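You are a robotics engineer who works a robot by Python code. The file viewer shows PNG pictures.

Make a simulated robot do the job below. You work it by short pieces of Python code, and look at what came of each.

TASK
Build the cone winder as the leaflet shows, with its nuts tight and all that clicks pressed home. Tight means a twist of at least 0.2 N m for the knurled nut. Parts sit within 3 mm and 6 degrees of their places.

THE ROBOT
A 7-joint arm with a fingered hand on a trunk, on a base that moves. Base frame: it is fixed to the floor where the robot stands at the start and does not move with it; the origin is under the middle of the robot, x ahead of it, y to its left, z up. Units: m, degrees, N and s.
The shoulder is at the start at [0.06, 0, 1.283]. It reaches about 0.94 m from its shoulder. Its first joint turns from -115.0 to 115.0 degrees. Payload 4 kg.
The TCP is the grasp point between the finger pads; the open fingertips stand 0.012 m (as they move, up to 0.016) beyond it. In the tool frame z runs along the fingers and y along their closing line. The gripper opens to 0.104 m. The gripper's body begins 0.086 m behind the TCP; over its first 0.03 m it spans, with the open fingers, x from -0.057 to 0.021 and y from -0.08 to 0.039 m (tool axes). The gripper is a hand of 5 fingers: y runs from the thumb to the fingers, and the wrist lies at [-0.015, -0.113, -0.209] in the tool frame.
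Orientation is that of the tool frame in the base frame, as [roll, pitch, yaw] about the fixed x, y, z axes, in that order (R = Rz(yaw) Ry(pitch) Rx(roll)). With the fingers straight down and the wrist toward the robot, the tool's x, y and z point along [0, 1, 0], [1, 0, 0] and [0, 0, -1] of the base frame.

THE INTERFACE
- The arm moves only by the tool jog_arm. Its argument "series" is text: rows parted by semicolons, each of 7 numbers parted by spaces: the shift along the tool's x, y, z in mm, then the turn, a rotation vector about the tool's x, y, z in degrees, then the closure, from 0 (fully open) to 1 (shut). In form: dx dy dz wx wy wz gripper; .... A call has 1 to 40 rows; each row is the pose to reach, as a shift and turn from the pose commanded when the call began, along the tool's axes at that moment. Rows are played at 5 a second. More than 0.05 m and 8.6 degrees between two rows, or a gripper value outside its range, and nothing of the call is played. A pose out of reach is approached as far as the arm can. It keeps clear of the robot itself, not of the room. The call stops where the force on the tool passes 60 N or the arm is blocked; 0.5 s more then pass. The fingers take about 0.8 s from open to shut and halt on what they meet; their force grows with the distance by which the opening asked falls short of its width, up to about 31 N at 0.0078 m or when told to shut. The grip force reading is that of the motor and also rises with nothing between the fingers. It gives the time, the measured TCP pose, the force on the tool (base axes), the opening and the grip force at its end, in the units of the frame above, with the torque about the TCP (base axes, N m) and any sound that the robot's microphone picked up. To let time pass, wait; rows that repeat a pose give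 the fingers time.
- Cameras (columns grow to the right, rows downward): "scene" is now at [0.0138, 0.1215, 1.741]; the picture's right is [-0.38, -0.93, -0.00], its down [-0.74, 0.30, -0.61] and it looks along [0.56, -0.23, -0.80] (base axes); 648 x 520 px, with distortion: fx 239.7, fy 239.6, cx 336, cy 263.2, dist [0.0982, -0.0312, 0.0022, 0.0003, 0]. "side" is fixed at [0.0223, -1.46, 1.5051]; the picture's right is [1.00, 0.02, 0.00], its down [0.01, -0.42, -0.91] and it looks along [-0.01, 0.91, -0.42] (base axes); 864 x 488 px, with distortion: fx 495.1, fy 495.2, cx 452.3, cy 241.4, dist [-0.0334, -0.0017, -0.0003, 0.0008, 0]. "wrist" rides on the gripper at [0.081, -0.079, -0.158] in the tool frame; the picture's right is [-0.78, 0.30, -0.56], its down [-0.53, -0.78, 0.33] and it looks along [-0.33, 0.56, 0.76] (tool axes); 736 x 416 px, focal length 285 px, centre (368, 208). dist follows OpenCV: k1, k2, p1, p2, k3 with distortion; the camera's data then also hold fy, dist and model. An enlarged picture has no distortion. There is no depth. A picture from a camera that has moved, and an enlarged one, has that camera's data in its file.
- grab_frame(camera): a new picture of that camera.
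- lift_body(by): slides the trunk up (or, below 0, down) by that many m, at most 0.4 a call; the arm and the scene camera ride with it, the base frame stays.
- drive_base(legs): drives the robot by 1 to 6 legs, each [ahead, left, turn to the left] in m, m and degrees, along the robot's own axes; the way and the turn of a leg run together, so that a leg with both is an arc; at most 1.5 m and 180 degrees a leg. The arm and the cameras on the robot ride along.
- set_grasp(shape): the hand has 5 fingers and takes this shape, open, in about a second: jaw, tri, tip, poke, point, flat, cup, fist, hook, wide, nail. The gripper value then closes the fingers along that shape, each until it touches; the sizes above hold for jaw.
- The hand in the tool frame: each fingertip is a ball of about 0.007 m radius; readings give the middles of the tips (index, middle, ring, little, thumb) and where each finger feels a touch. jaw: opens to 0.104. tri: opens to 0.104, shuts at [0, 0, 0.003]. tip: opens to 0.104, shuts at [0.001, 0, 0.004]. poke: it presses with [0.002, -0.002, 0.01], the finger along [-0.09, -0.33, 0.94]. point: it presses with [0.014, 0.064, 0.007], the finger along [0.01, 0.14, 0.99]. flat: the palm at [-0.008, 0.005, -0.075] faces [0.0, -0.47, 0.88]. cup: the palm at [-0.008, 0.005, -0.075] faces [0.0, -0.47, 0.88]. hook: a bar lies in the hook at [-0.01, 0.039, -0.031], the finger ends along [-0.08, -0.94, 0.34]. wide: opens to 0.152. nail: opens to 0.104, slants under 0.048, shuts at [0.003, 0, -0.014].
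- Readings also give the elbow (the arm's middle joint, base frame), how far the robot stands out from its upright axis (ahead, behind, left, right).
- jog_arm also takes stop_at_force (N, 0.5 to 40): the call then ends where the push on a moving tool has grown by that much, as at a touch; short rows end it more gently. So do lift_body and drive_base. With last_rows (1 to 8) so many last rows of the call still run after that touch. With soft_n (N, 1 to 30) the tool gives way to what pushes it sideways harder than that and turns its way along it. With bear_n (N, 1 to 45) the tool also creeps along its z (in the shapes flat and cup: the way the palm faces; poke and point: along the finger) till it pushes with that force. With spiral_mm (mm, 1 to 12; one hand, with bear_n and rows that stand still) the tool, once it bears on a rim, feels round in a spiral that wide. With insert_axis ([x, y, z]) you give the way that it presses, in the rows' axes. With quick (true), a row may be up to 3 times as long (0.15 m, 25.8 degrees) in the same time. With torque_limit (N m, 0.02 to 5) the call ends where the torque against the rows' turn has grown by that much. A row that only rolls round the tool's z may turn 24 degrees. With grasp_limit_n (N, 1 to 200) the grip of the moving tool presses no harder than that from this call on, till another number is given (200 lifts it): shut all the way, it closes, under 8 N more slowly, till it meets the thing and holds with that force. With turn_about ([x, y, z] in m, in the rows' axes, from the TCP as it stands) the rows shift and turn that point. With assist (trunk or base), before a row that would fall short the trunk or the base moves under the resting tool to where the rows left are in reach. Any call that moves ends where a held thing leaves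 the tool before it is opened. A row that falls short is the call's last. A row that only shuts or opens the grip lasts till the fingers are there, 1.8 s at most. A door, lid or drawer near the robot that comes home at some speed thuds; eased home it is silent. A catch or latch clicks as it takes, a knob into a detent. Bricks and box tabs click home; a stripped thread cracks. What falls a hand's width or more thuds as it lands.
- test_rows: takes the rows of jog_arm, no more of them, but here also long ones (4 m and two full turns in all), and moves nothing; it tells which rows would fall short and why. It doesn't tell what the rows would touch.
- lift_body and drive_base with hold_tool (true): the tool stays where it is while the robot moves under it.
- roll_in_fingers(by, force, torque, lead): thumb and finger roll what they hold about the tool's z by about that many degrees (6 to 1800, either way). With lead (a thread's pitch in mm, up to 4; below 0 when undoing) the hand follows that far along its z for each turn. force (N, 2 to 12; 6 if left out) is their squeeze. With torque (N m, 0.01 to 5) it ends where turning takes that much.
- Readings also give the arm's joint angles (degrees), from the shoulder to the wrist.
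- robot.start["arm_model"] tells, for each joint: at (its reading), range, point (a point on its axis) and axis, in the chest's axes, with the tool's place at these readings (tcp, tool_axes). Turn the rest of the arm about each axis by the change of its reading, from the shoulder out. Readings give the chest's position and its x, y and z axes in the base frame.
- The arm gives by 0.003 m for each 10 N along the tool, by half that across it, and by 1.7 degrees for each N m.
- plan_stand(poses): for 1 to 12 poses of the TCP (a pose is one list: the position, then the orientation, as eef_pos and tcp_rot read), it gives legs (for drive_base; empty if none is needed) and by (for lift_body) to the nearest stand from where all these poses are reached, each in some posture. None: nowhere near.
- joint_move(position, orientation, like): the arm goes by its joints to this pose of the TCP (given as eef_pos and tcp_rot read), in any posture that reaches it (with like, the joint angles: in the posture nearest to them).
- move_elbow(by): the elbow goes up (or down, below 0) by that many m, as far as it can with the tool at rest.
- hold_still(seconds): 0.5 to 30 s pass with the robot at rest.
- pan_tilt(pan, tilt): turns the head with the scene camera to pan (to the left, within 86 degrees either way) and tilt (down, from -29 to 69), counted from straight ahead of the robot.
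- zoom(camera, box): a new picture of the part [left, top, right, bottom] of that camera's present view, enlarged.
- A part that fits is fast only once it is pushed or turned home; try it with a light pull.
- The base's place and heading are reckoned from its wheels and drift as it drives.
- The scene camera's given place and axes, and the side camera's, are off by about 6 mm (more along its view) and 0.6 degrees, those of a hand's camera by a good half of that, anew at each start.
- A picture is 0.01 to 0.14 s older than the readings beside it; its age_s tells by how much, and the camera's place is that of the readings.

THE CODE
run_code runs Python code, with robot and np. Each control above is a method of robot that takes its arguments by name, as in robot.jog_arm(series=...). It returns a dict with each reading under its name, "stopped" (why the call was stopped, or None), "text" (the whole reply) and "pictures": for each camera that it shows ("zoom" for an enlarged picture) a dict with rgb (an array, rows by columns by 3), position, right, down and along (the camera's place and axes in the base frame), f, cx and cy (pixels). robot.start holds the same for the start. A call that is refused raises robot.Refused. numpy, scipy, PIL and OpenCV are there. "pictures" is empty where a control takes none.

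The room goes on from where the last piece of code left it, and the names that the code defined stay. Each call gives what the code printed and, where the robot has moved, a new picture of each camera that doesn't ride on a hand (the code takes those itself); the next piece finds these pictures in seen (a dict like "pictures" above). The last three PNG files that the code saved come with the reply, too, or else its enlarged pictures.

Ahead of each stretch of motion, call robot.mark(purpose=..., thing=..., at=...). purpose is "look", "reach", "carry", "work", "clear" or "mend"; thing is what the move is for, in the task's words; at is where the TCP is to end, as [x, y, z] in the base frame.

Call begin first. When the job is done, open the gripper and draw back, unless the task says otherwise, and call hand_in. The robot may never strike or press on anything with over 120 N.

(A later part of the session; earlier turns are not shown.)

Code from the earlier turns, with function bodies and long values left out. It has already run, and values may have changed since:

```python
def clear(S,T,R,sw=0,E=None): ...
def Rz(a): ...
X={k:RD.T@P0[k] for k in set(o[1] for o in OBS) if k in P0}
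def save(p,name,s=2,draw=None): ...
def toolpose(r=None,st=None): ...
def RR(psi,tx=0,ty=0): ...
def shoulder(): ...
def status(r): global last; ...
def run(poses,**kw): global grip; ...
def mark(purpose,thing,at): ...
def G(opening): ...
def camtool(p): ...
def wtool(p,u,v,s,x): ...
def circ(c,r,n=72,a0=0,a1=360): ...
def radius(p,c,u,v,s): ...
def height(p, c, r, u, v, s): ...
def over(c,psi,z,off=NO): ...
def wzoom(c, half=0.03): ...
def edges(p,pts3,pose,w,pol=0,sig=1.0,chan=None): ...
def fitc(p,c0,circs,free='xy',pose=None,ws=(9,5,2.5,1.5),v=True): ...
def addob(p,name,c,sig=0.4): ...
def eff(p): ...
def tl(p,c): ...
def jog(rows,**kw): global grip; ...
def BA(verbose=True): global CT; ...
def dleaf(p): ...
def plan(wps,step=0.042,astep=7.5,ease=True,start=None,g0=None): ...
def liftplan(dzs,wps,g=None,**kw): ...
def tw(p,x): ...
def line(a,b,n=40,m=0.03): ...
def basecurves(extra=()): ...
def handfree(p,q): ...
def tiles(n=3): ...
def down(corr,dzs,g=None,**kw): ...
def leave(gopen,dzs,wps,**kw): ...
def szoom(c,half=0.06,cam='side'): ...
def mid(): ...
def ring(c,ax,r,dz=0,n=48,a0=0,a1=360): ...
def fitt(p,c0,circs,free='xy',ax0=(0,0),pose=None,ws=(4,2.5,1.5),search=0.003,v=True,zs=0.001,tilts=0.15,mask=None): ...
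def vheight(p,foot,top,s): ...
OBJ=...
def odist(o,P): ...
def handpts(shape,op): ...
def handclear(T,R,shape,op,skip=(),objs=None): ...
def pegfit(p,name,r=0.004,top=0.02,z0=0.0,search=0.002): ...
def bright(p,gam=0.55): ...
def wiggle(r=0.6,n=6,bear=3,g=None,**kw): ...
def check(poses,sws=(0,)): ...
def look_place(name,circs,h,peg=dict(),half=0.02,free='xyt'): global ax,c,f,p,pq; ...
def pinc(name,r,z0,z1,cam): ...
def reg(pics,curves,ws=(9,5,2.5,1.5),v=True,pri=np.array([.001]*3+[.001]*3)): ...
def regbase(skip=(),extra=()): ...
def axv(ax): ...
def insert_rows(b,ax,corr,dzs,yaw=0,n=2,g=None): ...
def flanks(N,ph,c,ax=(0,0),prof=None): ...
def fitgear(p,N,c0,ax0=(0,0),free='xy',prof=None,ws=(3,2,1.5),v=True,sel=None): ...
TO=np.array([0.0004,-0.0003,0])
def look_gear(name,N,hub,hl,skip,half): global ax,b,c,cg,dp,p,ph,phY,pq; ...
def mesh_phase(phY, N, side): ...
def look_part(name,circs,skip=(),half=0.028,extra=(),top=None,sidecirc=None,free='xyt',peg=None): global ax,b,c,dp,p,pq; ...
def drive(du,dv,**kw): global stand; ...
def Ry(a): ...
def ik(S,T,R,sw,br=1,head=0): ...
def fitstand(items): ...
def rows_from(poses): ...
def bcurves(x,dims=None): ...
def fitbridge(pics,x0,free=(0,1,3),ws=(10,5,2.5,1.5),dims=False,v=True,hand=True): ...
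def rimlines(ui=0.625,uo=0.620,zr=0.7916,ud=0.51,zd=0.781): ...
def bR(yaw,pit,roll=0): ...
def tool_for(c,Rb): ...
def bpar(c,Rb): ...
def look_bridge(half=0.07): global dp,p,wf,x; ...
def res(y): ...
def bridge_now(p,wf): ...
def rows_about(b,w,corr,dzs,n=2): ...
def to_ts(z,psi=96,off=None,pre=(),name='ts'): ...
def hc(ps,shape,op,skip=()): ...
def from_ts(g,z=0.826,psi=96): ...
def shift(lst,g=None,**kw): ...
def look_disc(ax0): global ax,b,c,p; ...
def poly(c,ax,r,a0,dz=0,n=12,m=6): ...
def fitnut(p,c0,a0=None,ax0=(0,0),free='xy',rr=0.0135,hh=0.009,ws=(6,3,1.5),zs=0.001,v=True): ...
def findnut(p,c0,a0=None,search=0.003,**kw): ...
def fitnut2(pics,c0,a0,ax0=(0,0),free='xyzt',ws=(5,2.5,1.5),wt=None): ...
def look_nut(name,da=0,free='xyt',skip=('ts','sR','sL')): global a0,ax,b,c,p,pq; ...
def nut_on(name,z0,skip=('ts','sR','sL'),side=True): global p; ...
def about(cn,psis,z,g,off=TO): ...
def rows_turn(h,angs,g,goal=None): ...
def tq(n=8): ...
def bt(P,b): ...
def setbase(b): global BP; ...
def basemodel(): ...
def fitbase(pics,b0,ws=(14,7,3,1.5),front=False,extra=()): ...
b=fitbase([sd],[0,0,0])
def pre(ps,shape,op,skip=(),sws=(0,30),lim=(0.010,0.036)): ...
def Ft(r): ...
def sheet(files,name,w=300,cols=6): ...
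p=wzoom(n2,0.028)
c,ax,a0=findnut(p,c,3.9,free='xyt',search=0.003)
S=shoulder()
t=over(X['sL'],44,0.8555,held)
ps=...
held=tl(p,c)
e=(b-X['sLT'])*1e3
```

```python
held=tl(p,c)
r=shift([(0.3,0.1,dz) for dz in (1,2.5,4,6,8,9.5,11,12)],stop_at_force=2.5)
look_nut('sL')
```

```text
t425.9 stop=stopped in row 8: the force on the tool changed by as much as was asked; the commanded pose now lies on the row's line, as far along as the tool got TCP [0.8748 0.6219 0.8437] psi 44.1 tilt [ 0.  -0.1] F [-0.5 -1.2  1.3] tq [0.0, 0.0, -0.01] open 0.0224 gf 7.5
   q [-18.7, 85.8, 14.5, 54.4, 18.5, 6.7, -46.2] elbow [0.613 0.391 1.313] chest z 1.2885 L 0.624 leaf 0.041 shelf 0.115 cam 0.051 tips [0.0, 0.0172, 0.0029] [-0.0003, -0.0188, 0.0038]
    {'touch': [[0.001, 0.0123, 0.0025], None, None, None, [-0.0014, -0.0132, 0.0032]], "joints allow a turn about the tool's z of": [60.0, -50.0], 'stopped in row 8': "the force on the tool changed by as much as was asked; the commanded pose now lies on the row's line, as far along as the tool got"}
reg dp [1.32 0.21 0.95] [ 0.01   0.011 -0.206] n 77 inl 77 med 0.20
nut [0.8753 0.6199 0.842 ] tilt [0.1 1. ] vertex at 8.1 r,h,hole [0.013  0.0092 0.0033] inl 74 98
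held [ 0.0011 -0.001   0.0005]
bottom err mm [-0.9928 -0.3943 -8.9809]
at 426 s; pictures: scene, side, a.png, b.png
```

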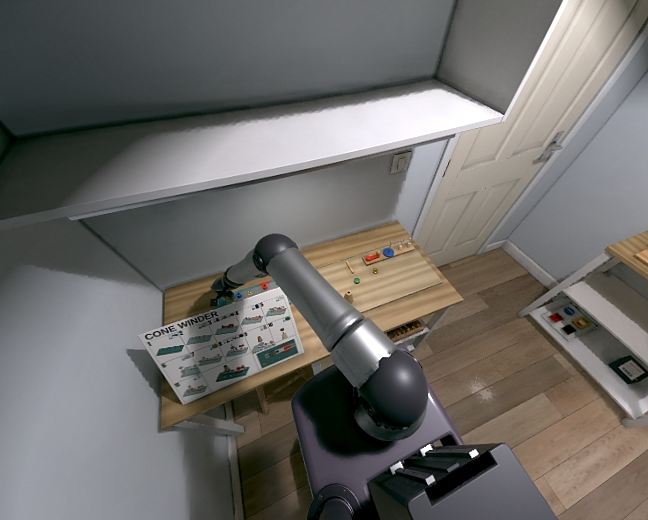

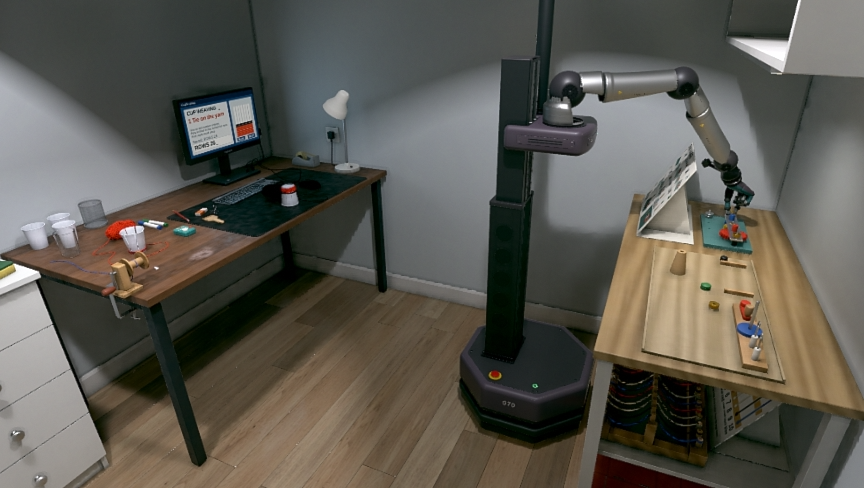

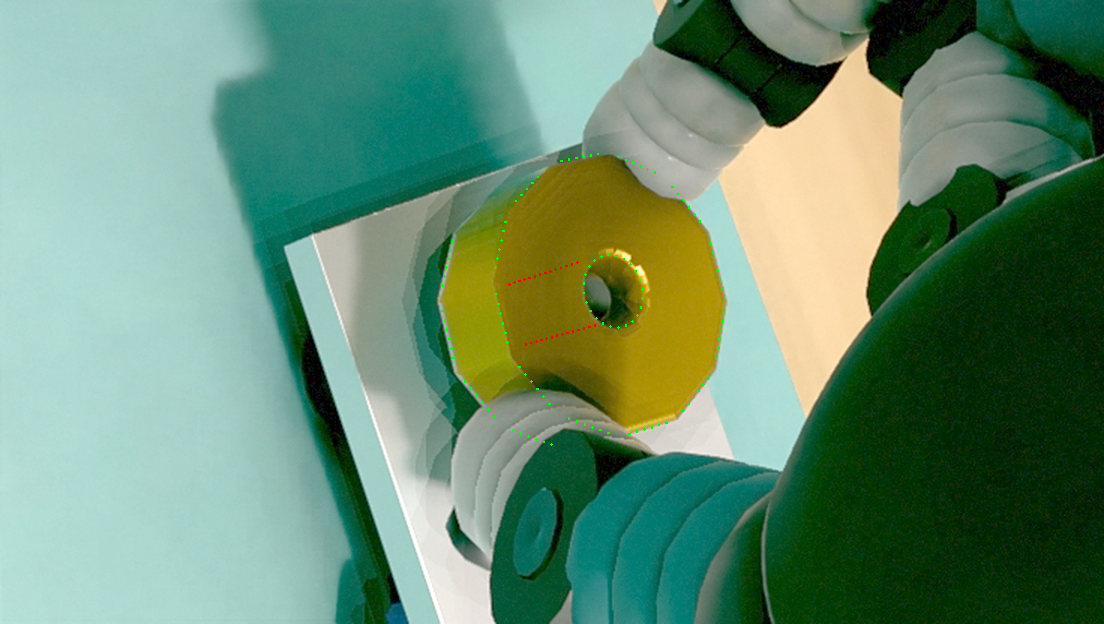

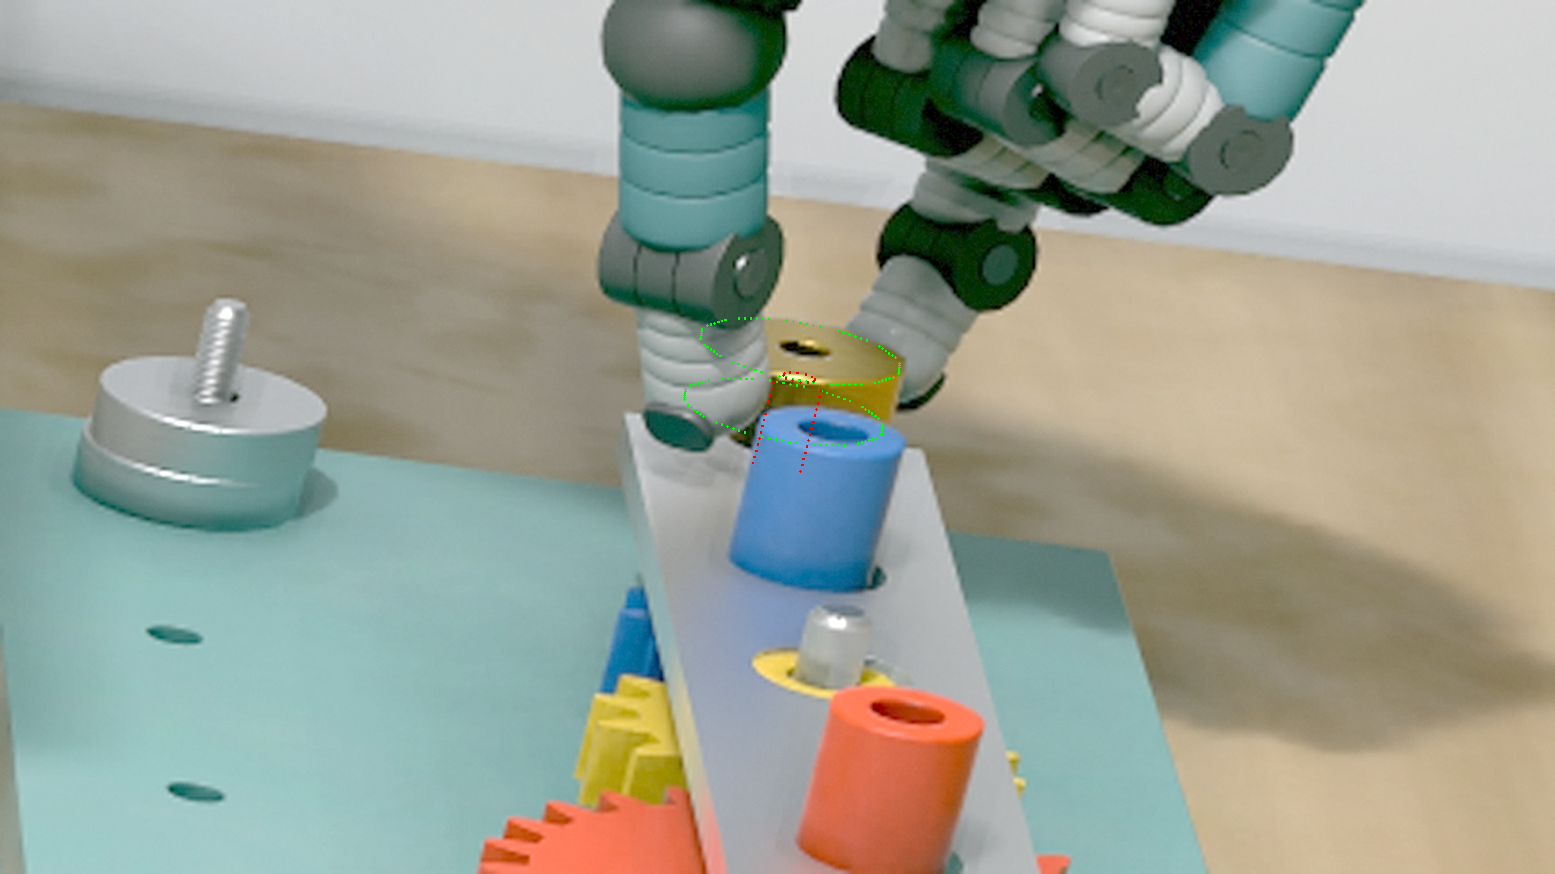

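```python
T,R=toolpose();mark('work','second knurled nut',T-[0,0,0.0035])
r=robot.roll_in_fingers(by=1100,force=6,lead=1);status(r);print(r['text'][-500:])
c,a0=nut_on('sL',0.839);h=tl(p,c)
```

```text
t479.4 stop=it turns too hard, or the strokes slip, at about 0.16 N m TCP [0.8749 0.6206 0.8404] psi 43.9 tilt [0.2 0. ] F [-0.1 -0.1 -0.4] tq [0.02, -0.01, -0.02] open 0.0299 gf 0.0
   q [-18.8, 86.2, 14.4, 54.2, 18.6, 6.6, -46.0] elbow [0.612 0.393 1.311] chest z 1.2885 L 0.625 leaf 0.039 shelf 0.117 cam 0.053 tips [0.0026, 0.0208, 0.0039] [-0.0029, -0.0224, 0.003]
    {'fingers rolled': 1083.0, 'strokes': 27}
-0.0224, 0.003]]
joint angles: [-18.8, 86.2, 14.4, 54.2, 18.6, 6.6, -46.0]
elbow: [0.716, 0.1376, 1.3108]
trunk travel left (down, up): [-0.869, 0.121]
robot x, y, heading: [0.3124, 0.1689, -21.5]
stands out: [0.712, 0.276, 0.384, 0.276]
chest position: [0.3153, 0.176, 1.2885]
chest axes: [[0.9303, -0.3668, -0.0022], [0.3668, 0.9303, -0.0016], [0.0026, 0.0007, 1.0]]
head pan, tilt: [-22.3, 52.6]
fingers rolled: 1083.0
strokes: 27
stopped: it turns too hard, or the strokes slip, at about 0.16 N m
reg dp [0.3  1.34 1.81] [-0.009  0.019 -0.195] n 78 inl 78 med 0.20
nut top z 0.8368 vertex 18.6  off axis mm [-0.01 -0.17] in tool [0.0009 0.0003 0.0022]
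at 479 s; pictures: scene, side, a.png, b.png
```

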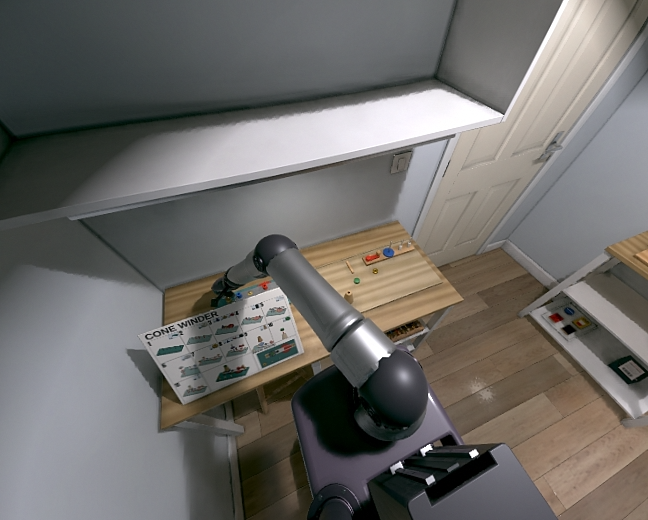

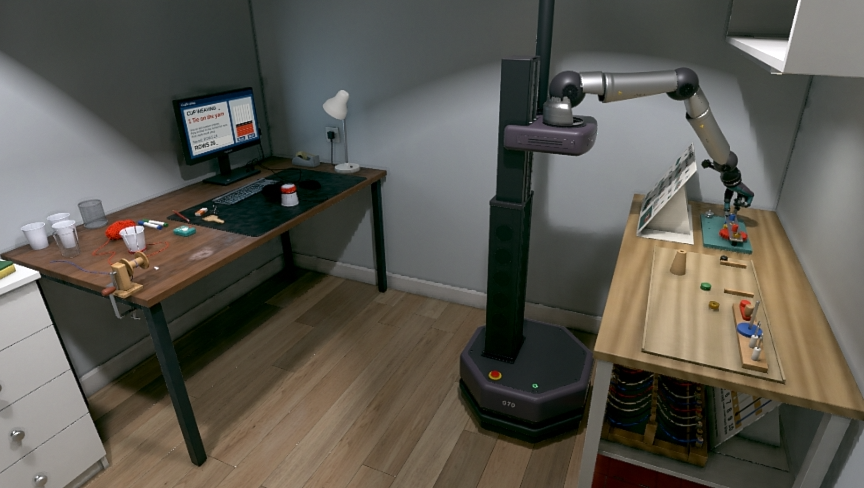

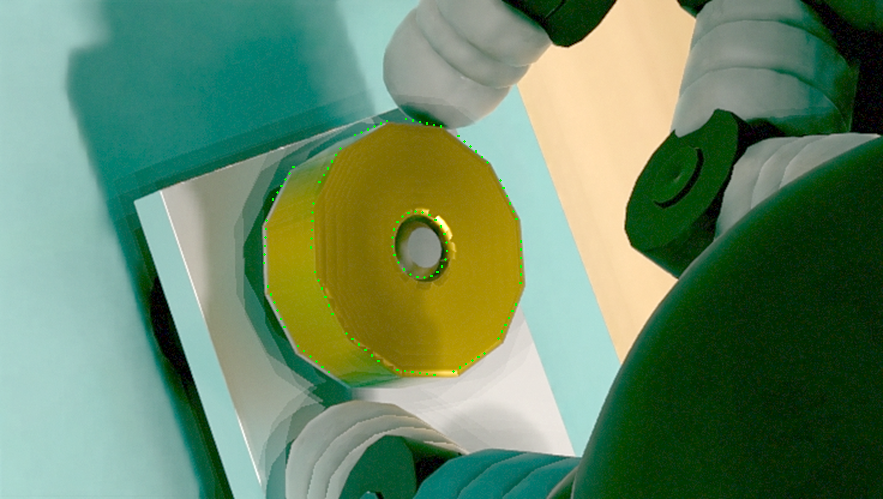

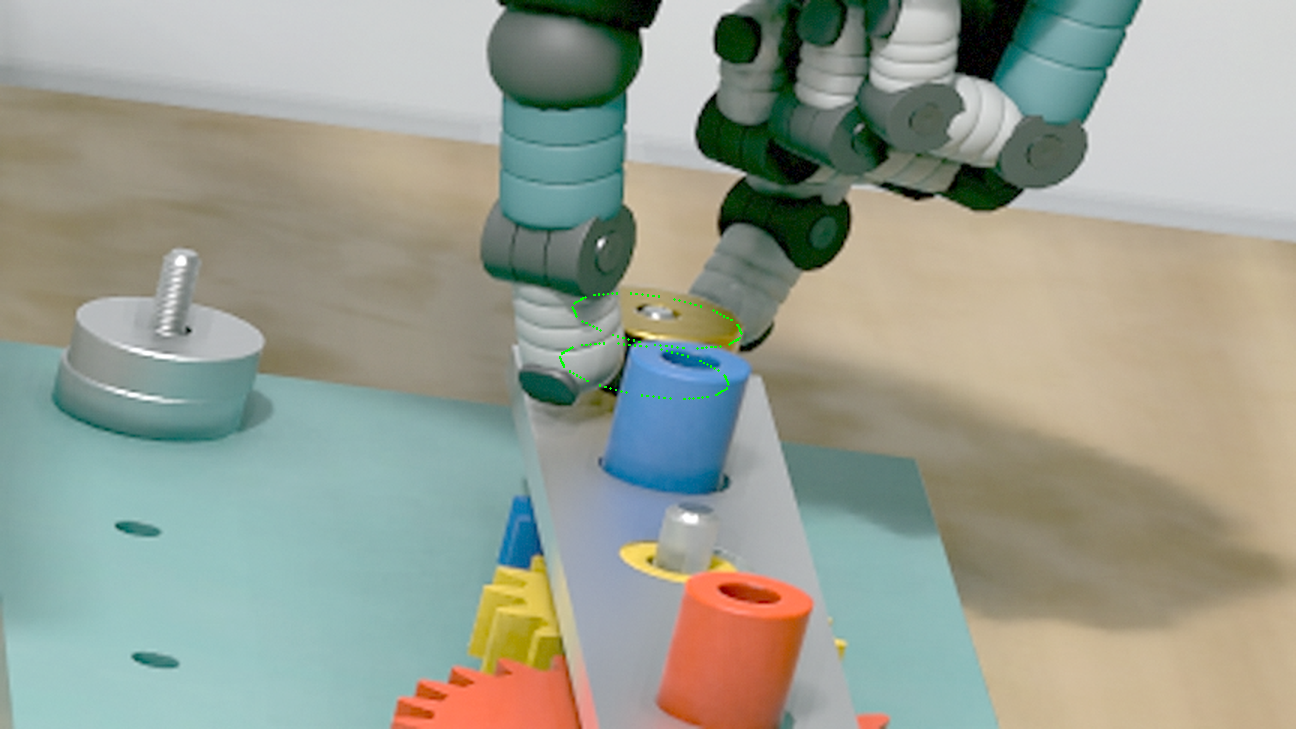

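```python
grip=G(0.030)
r=jog([[0.6,0.2,1.6,0,0,0,grip]])
r=robot.roll_in_fingers(by=80,force=12,lead=1);status(r);print(r['text'][-160:])
c,a0=nut_on('sL',0.8378);h=tl(p,c)
```

```text
t480.0 stop=None TCP [0.8745 0.6226 0.8398] psi 43.9 tilt [0.2 0. ] F [-0.1 -0.   0.4] tq [-0.03, -0.01, 0.02] open 0.0293 gf 0.1
   q [-18.9, 86.3, 14.4, 54.0, 18.6, 6.6, -46.0] elbow [0.612 0.392 1.313] chest z 1.2885 L 0.625 leaf 0.039 shelf 0.116 cam 0.053 tips [-0.0004, 0.0218, 0.003] [0.0001, -0.0231, 0.003]
    {"joints allow a turn about the tool's z of": [60.0, -50.0]}
t487.8 stop=it turns too hard, or the strokes slip, at about 0.18 N m TCP [0.8742 0.6216 0.8406] psi 43.7 tilt [ 0. -0.] F [-0.2  0.3 -0.2] tq [-0.04, 0.03, 0.01] open 0.0303 gf 0.0
   q [-18.9, 86.3, 14.3, 53.9, 18.6, 6.8, -45.9] elbow [0.612 0.392 1.313] chest z 1.2885 L 0.624 leaf 0.038 shelf 0.116 cam 0.052 tips [0.0009, 0.0212, 0.0043] [0.0001, -0.022, 0.0023]
    {'mean force': [0.8, 0.33, 0.12], 'fingers rolled': 54.0, 'strokes': 2}
0.0016], [0.0026, 0.0007, 1.0]]
head pan, tilt: [-22.3, 52.6]
fingers rolled: 54.0
strokes: 2
stopped: it turns too hard, or the strokes slip, at about 0.18 N m
reg dp [-0.27  1.52  2.17] [ 0.003  0.002 -0.282] n 78 inl 77 med 0.23
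nut top z 0.8370 vertex 6.7  off axis mm [-0.04 -0.4 ] in tool [ 0.0007 -0.0006  0.0016]
at 488 s; pictures: scene, side, a.png, b.png
```

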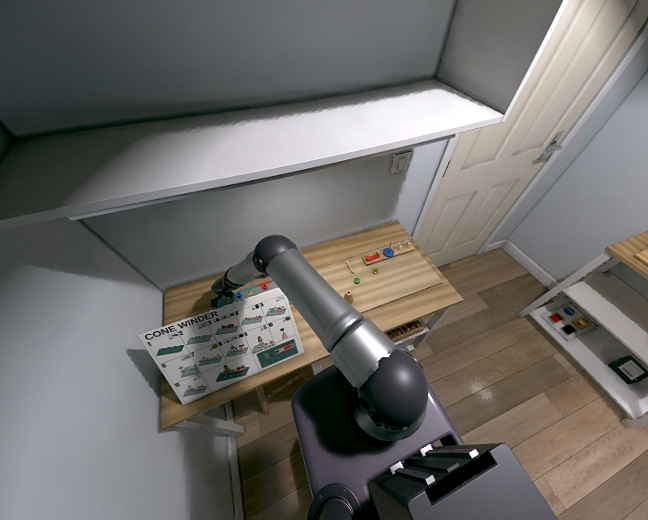

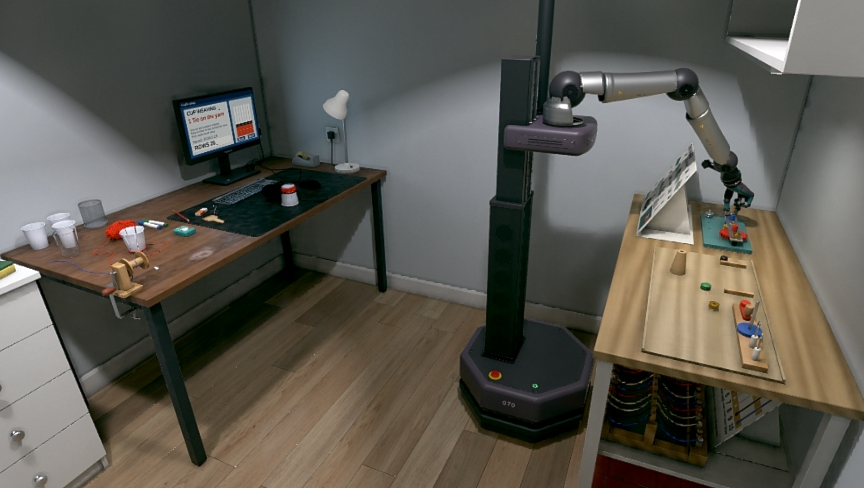

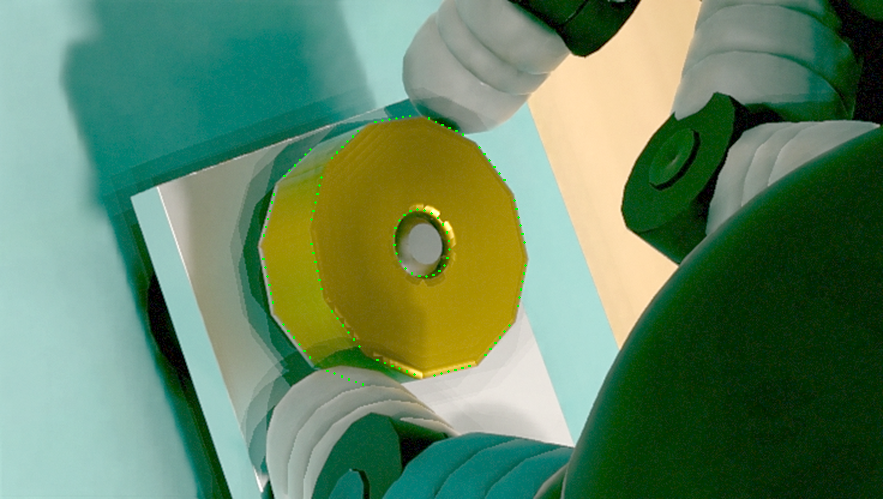

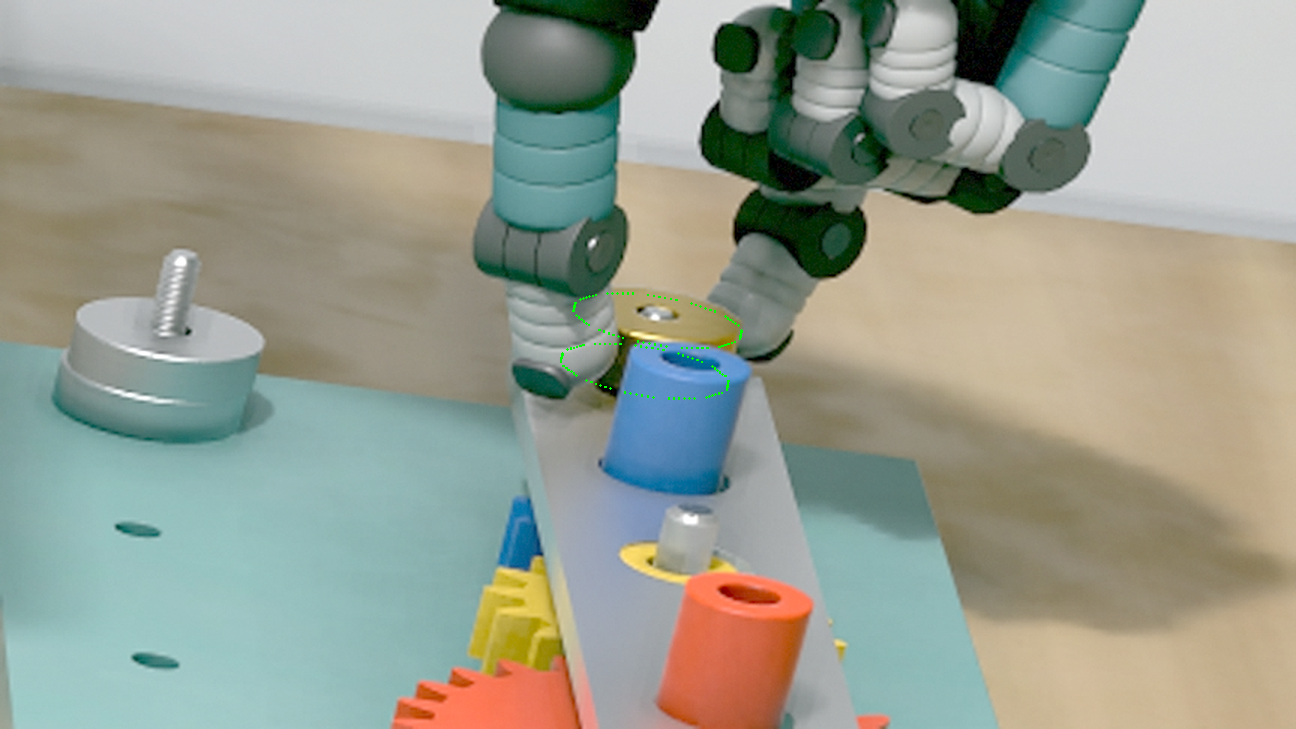

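```python
go=G(0.031);gq=G(0.0145)
rows=[]
for a in (-5,-9):
    d=h-Rz(np.radians(a))@np.array([0.0002,-0.0002,h[2]]);rows.append(np.r_[d[:2]*1000,1.7,0,0,a,go])
rows+=[np.r_[rows[-1][:6],gq]]
r=jog(rows,grasp_limit_n=26);print(Ft(r))
c,a0=nut_on('sL',0.8378);h=tl(p,c)
```

```text
t489.9 stop=None TCP [0.8739 0.622  0.8374] psi 52.9 tilt [0.  0.1] F [-1.2  1.9  0.5] tq [-0.03, 0.01, 0.06] open 0.0175 gf 14.8
   q [-14.5, 88.8, 21.6, 50.8, 13.3, 12.3, -55.5] elbow [0.625 0.367 1.298] chest z 1.2885 L 0.634 leaf 0.047 shelf 0.115 cam 0.055 tips [0.0033, 0.0152, 0.0039] [-0.0011, -0.0143, 0.0022]
    {'touch': [[0.002, 0.0114, 0.0041], None, None, None, [-0.0007, -0.0121, 0.0018]], "joints allow a turn about the tool's z of": [70.0, -40.0]}
[ 2.1  0.8 -0.5]
reg dp [0.39 1.09 0.75] [-0.006  0.013 -0.203] n 70 inl 70 med 0.20
nut top z 0.8371 vertex 5.4  off axis mm [ 0.02 -0.35] in tool [-0.0003  0.0005 -0.0005]
at 490 s; pictures: scene, side, a.png, b.png
```

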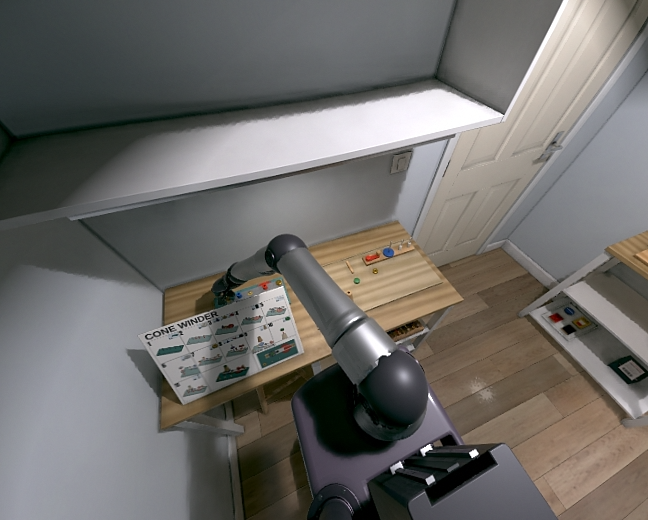

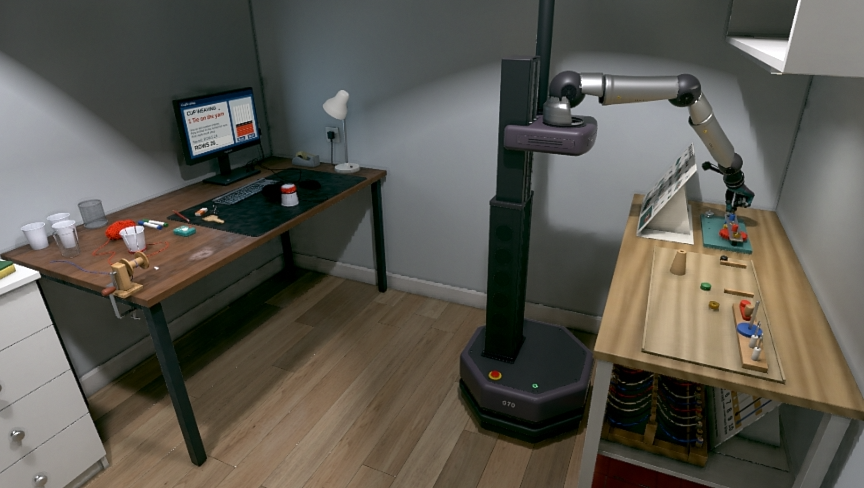

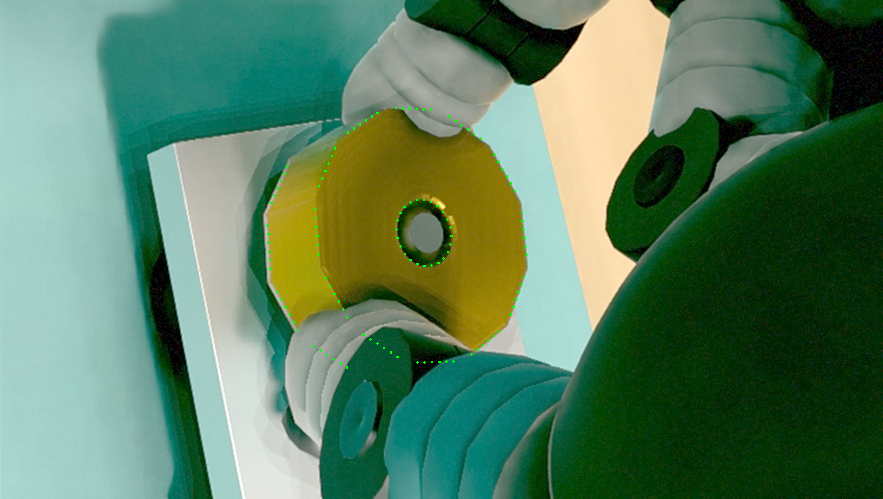

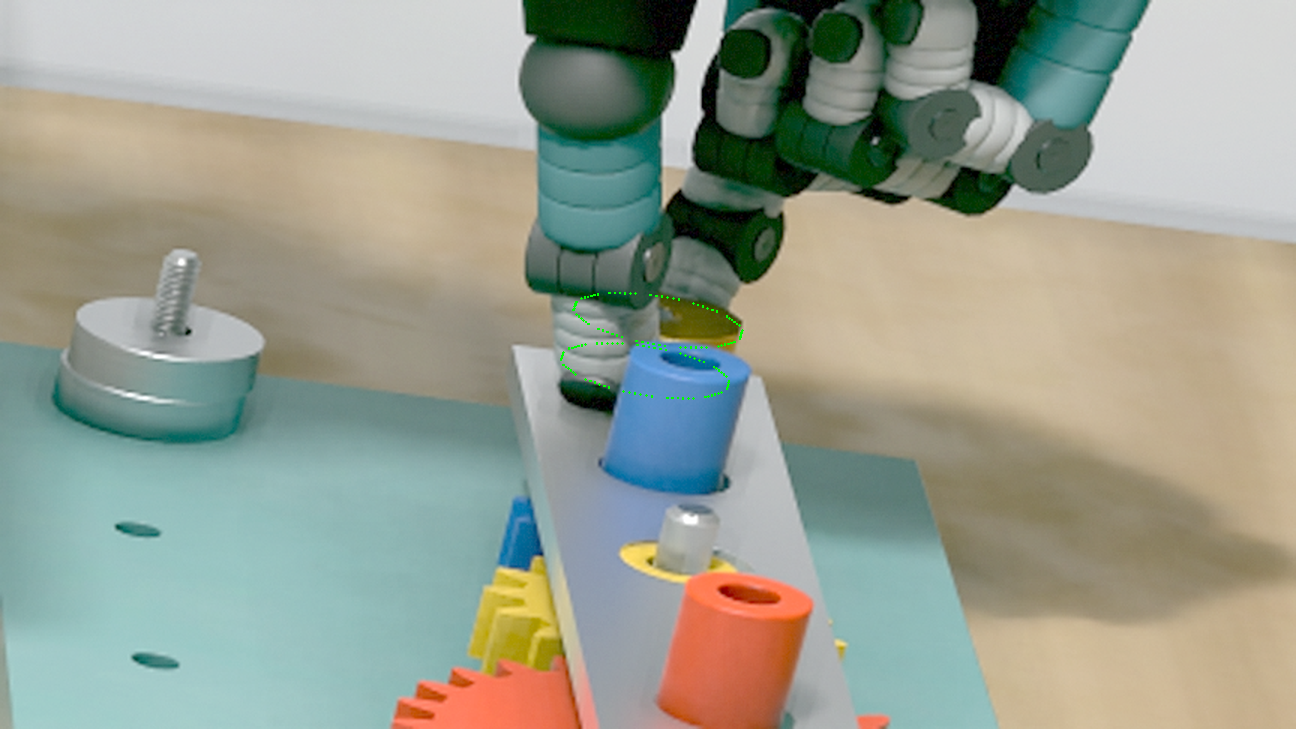

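```python
gq=G(0.0112)
r=jog(rows_turn(h,[4,8,12,15],gq),torque_limit=0.24);print(Ft(r))
c,a0=nut_on('sL',0.8375);h=tl(p,c)
```

```text
t491.3 stop=None TCP [0.8747 0.6232 0.8377] psi 38.2 tilt [ 0.1 -0. ] F [-1.3  1.6 -0.9] tq [0.04, 0.01, 0.17] open 0.0135 gf 10.3
   q [-22.4, 85.4, 9.1, 55.3, 21.6, 3.9, -38.8] elbow [0.606 0.415 1.318] chest z 1.2887 L 0.623 leaf 0.032 shelf 0.118 cam 0.055 tips [0.0026, 0.0122, 0.0028] [-0.005, -0.0144, 0.0015]
    {'touch': [[0.0008, 0.0108, 0.0034], None, None, None, [-0.0044, -0.0115, 0.0024]], "joints allow a turn about the tool's z of": [50.0, -50.0]}
[ 2.1 -0.   0.9]
reg dp [0.38 0.75 1.76] [ 0.001  0.011 -0.287] n 81 inl 80 med 0.23
nut top z 0.8369 vertex 6.4  off axis mm [-0.02 -0.12] in tool [-0.0014 -0.0004 -0.0005]
at 491 s; pictures: scene, side, a.png, b.png
```

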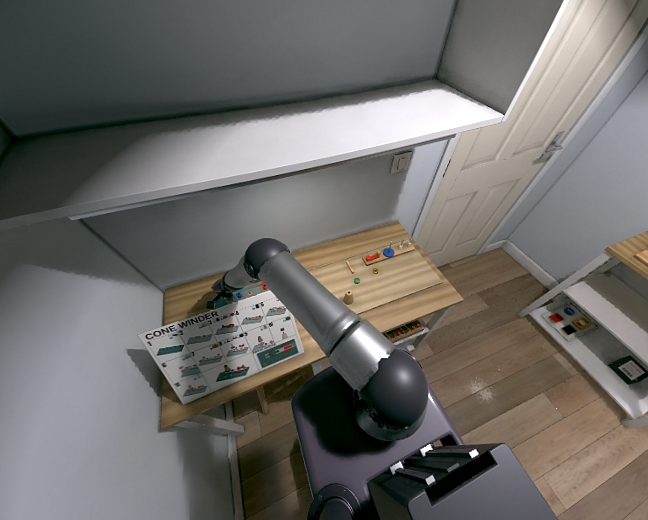

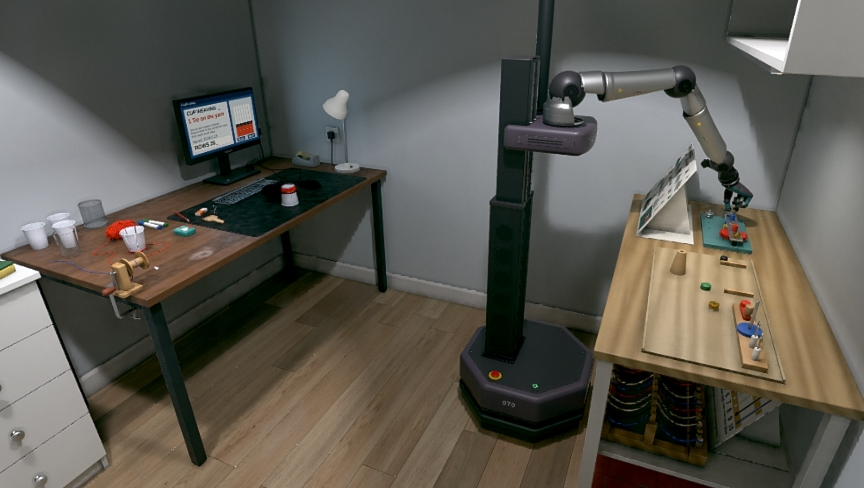

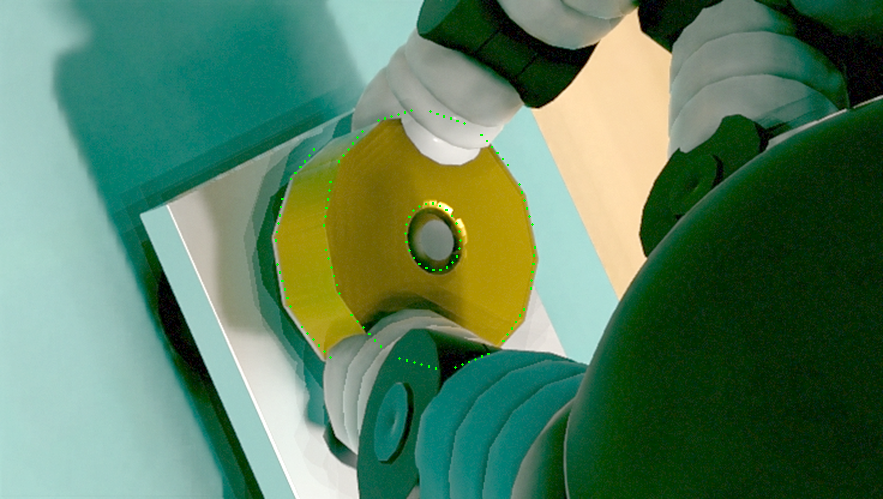

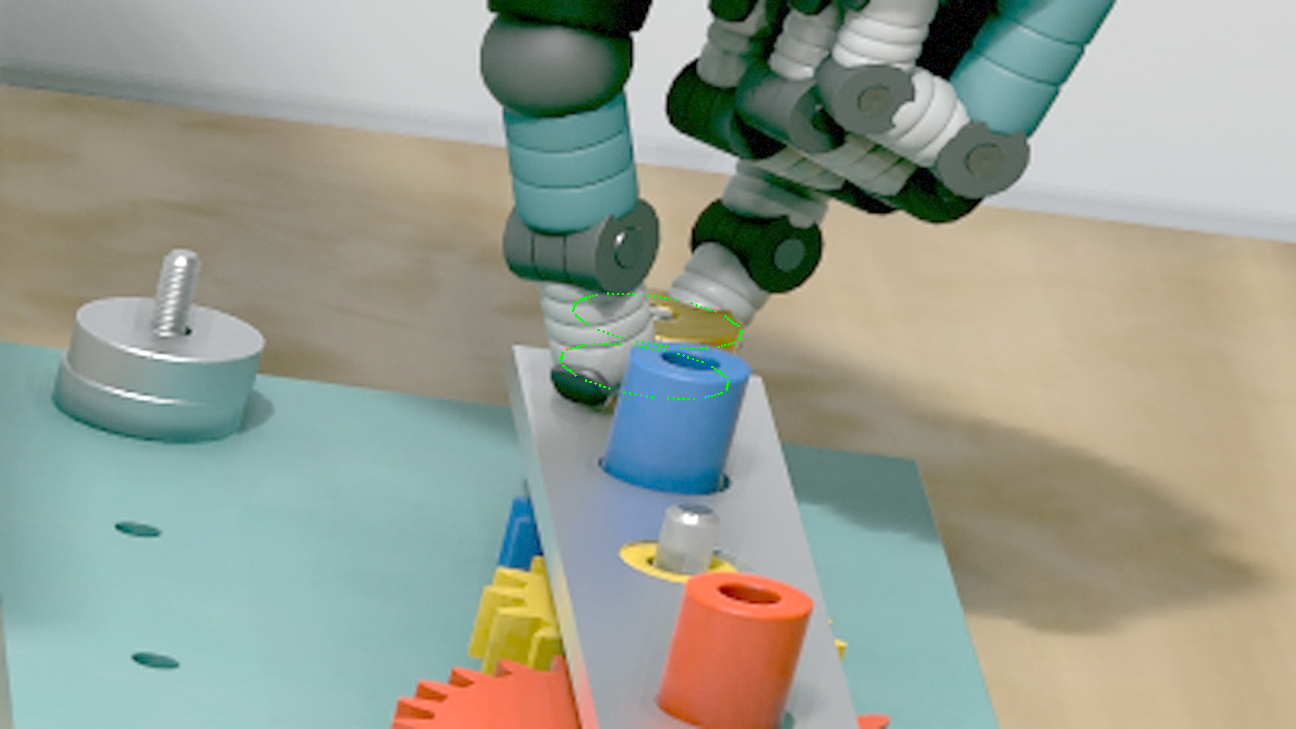

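```python
r=jog(rows_turn(h,[3,6,9],gq,goal=h+[-0.0003,0,0]),torque_limit=0.14);print(Ft(r))
c,a0=nut_on('sL',0.8375);h=tl(p,c)
```

```text
t492.6 stop=None TCP [0.8748 0.6235 0.8379] psi 29.2 tilt [0.3 0.2] F [-1.3  4.1 -0.3] tq [0.0, -0.04, 0.26] open 0.0141 gf 12.5
   q [-29.2, 84.6, -1.1, 56.5, 29.1, 2.2, -28.2] elbow [0.585 0.451 1.321] chest z 1.2887 L 0.620 leaf 0.022 shelf 0.133 cam 0.059 tips [0.0007, 0.013, 0.0027] [-0.005, -0.0144, 0.0015]
    {'touch': [[-0.0007, 0.0119, 0.0027], None, None, None, [-0.0057, -0.0131, 0.0022]], "joints allow a turn about the tool's z of": [40.0, -60.0]}
[4.2 0.8 0.3]
reg dp [0.17 1.65 1.83] [ 0.004  0.008 -0.28 ] n 79 inl 77 med 0.21
nut top z 0.8369 vertex 18.8  off axis mm [-0.09 -0.25] in tool [-0.0014 -0.0002 -0.0004]
at 493 s; pictures: scene, side, a.png, b.png
```

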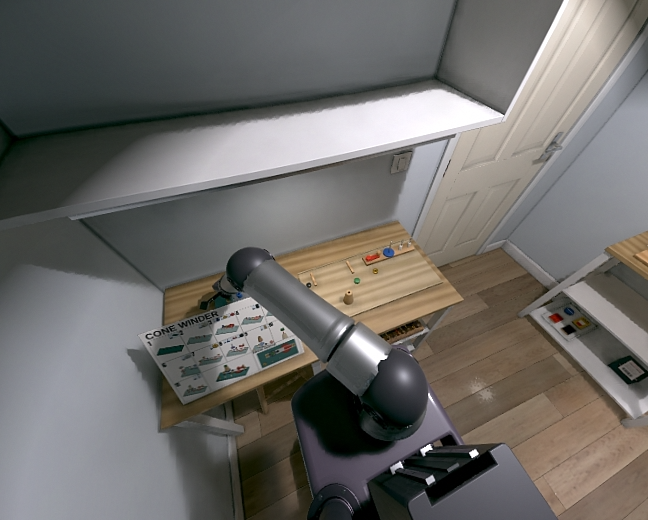

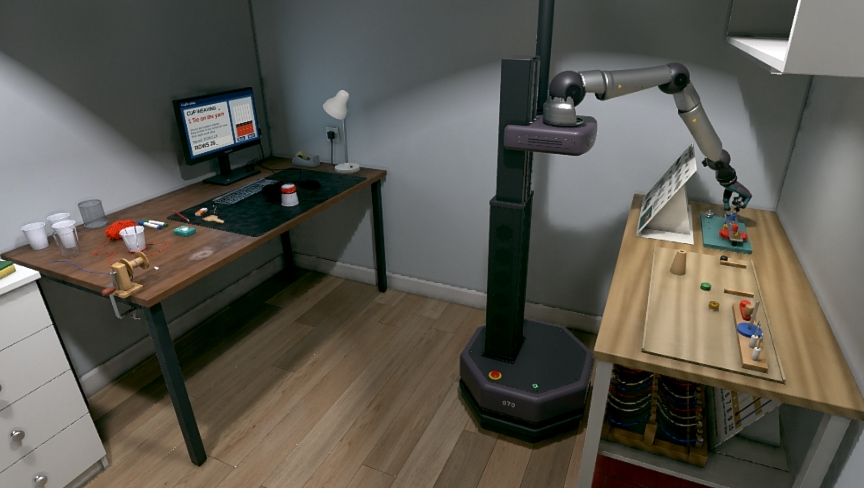

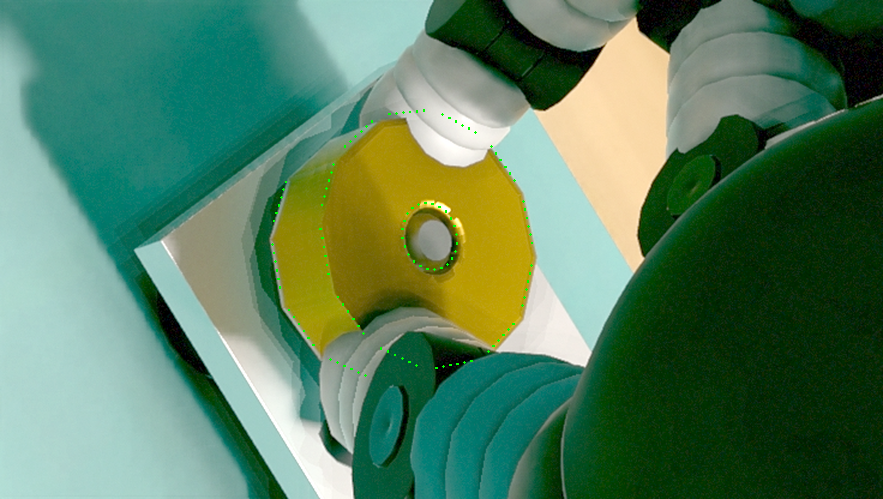

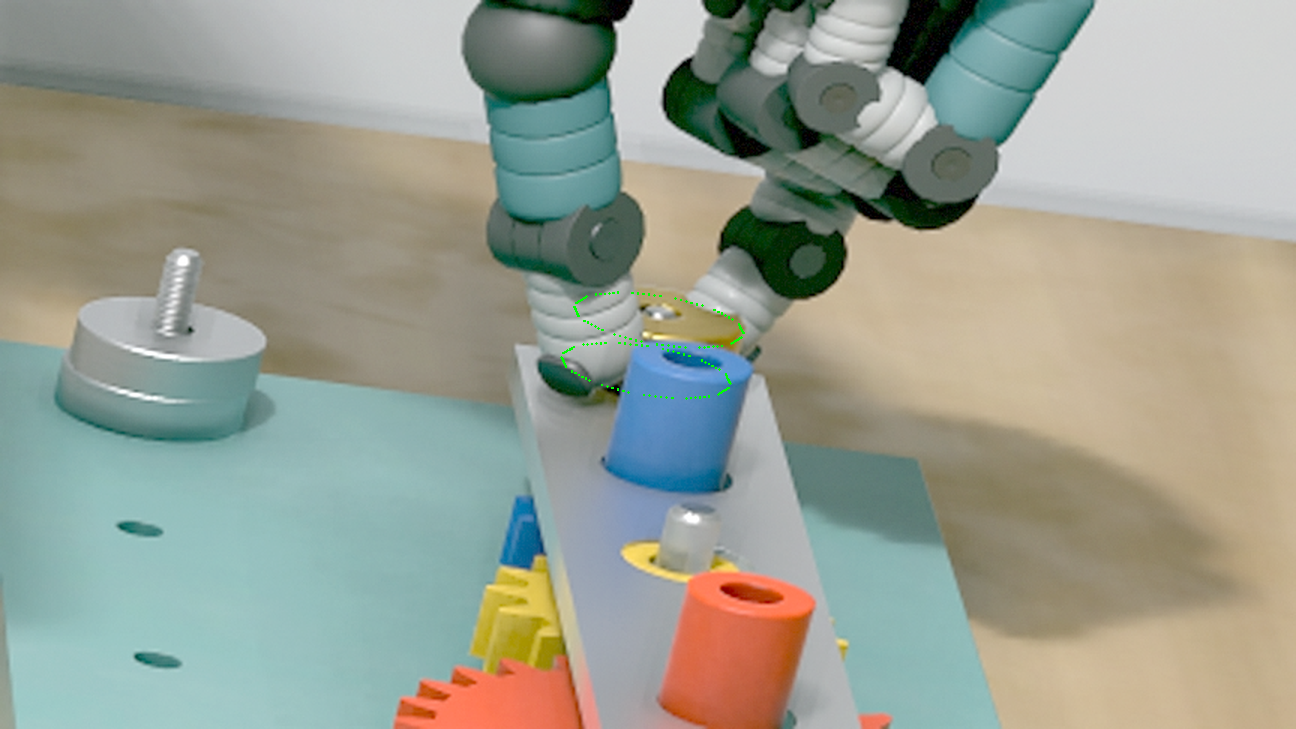

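```python
r=jog(rows_turn(h,[2,4],gq,goal=h+[-0.0003,0,0]),torque_limit=0.1);print(Ft(r))
p=wzoom(np.r_[X['sL'][:2],0.8375],0.025);save(bright(p),'a',1.2)
pq=szoom(np.r_[X['sR'][:2],0.833],0.02);cR,_,aR_=findnut(pq,np.r_[X['sR'][:2],0.8378],None,free='xy');save(bright(pq),'b',1.2,pq['draw'])
```

```text
t493.6 stop=None TCP [0.8751 0.6233 0.838 ] psi 25.1 tilt [ 0.  -0.1] F [-1.6  3.5 -0.2] tq [0.03, -0.02, 0.29] open 0.014 gf 13.3
   q [-33.2, 84.8, -7.1, 56.8, 33.1, 2.0, -22.8] elbow [0.573 0.47  1.32 ] chest z 1.2887 L 0.619 leaf 0.017 shelf 0.142 cam 0.061 tips [0.0007, 0.013, 0.0027] [-0.005, -0.0144, 0.0015]
    {'touch': [[0.0002, 0.0114, 0.0021], None, None, None, [-0.0044, -0.0137, 0.0021]], "joints allow a turn about the tool's z of": [40.0, -70.0]}
[3.9 0.  0.2]
nut [0.875  0.411  0.8378] tilt [0. 0.] vertex at 29.0 r,h,hole [0.013  0.0092 0.0033] inl 73 90
at 494 s; pictures: scene, side, a.png, b.png
```

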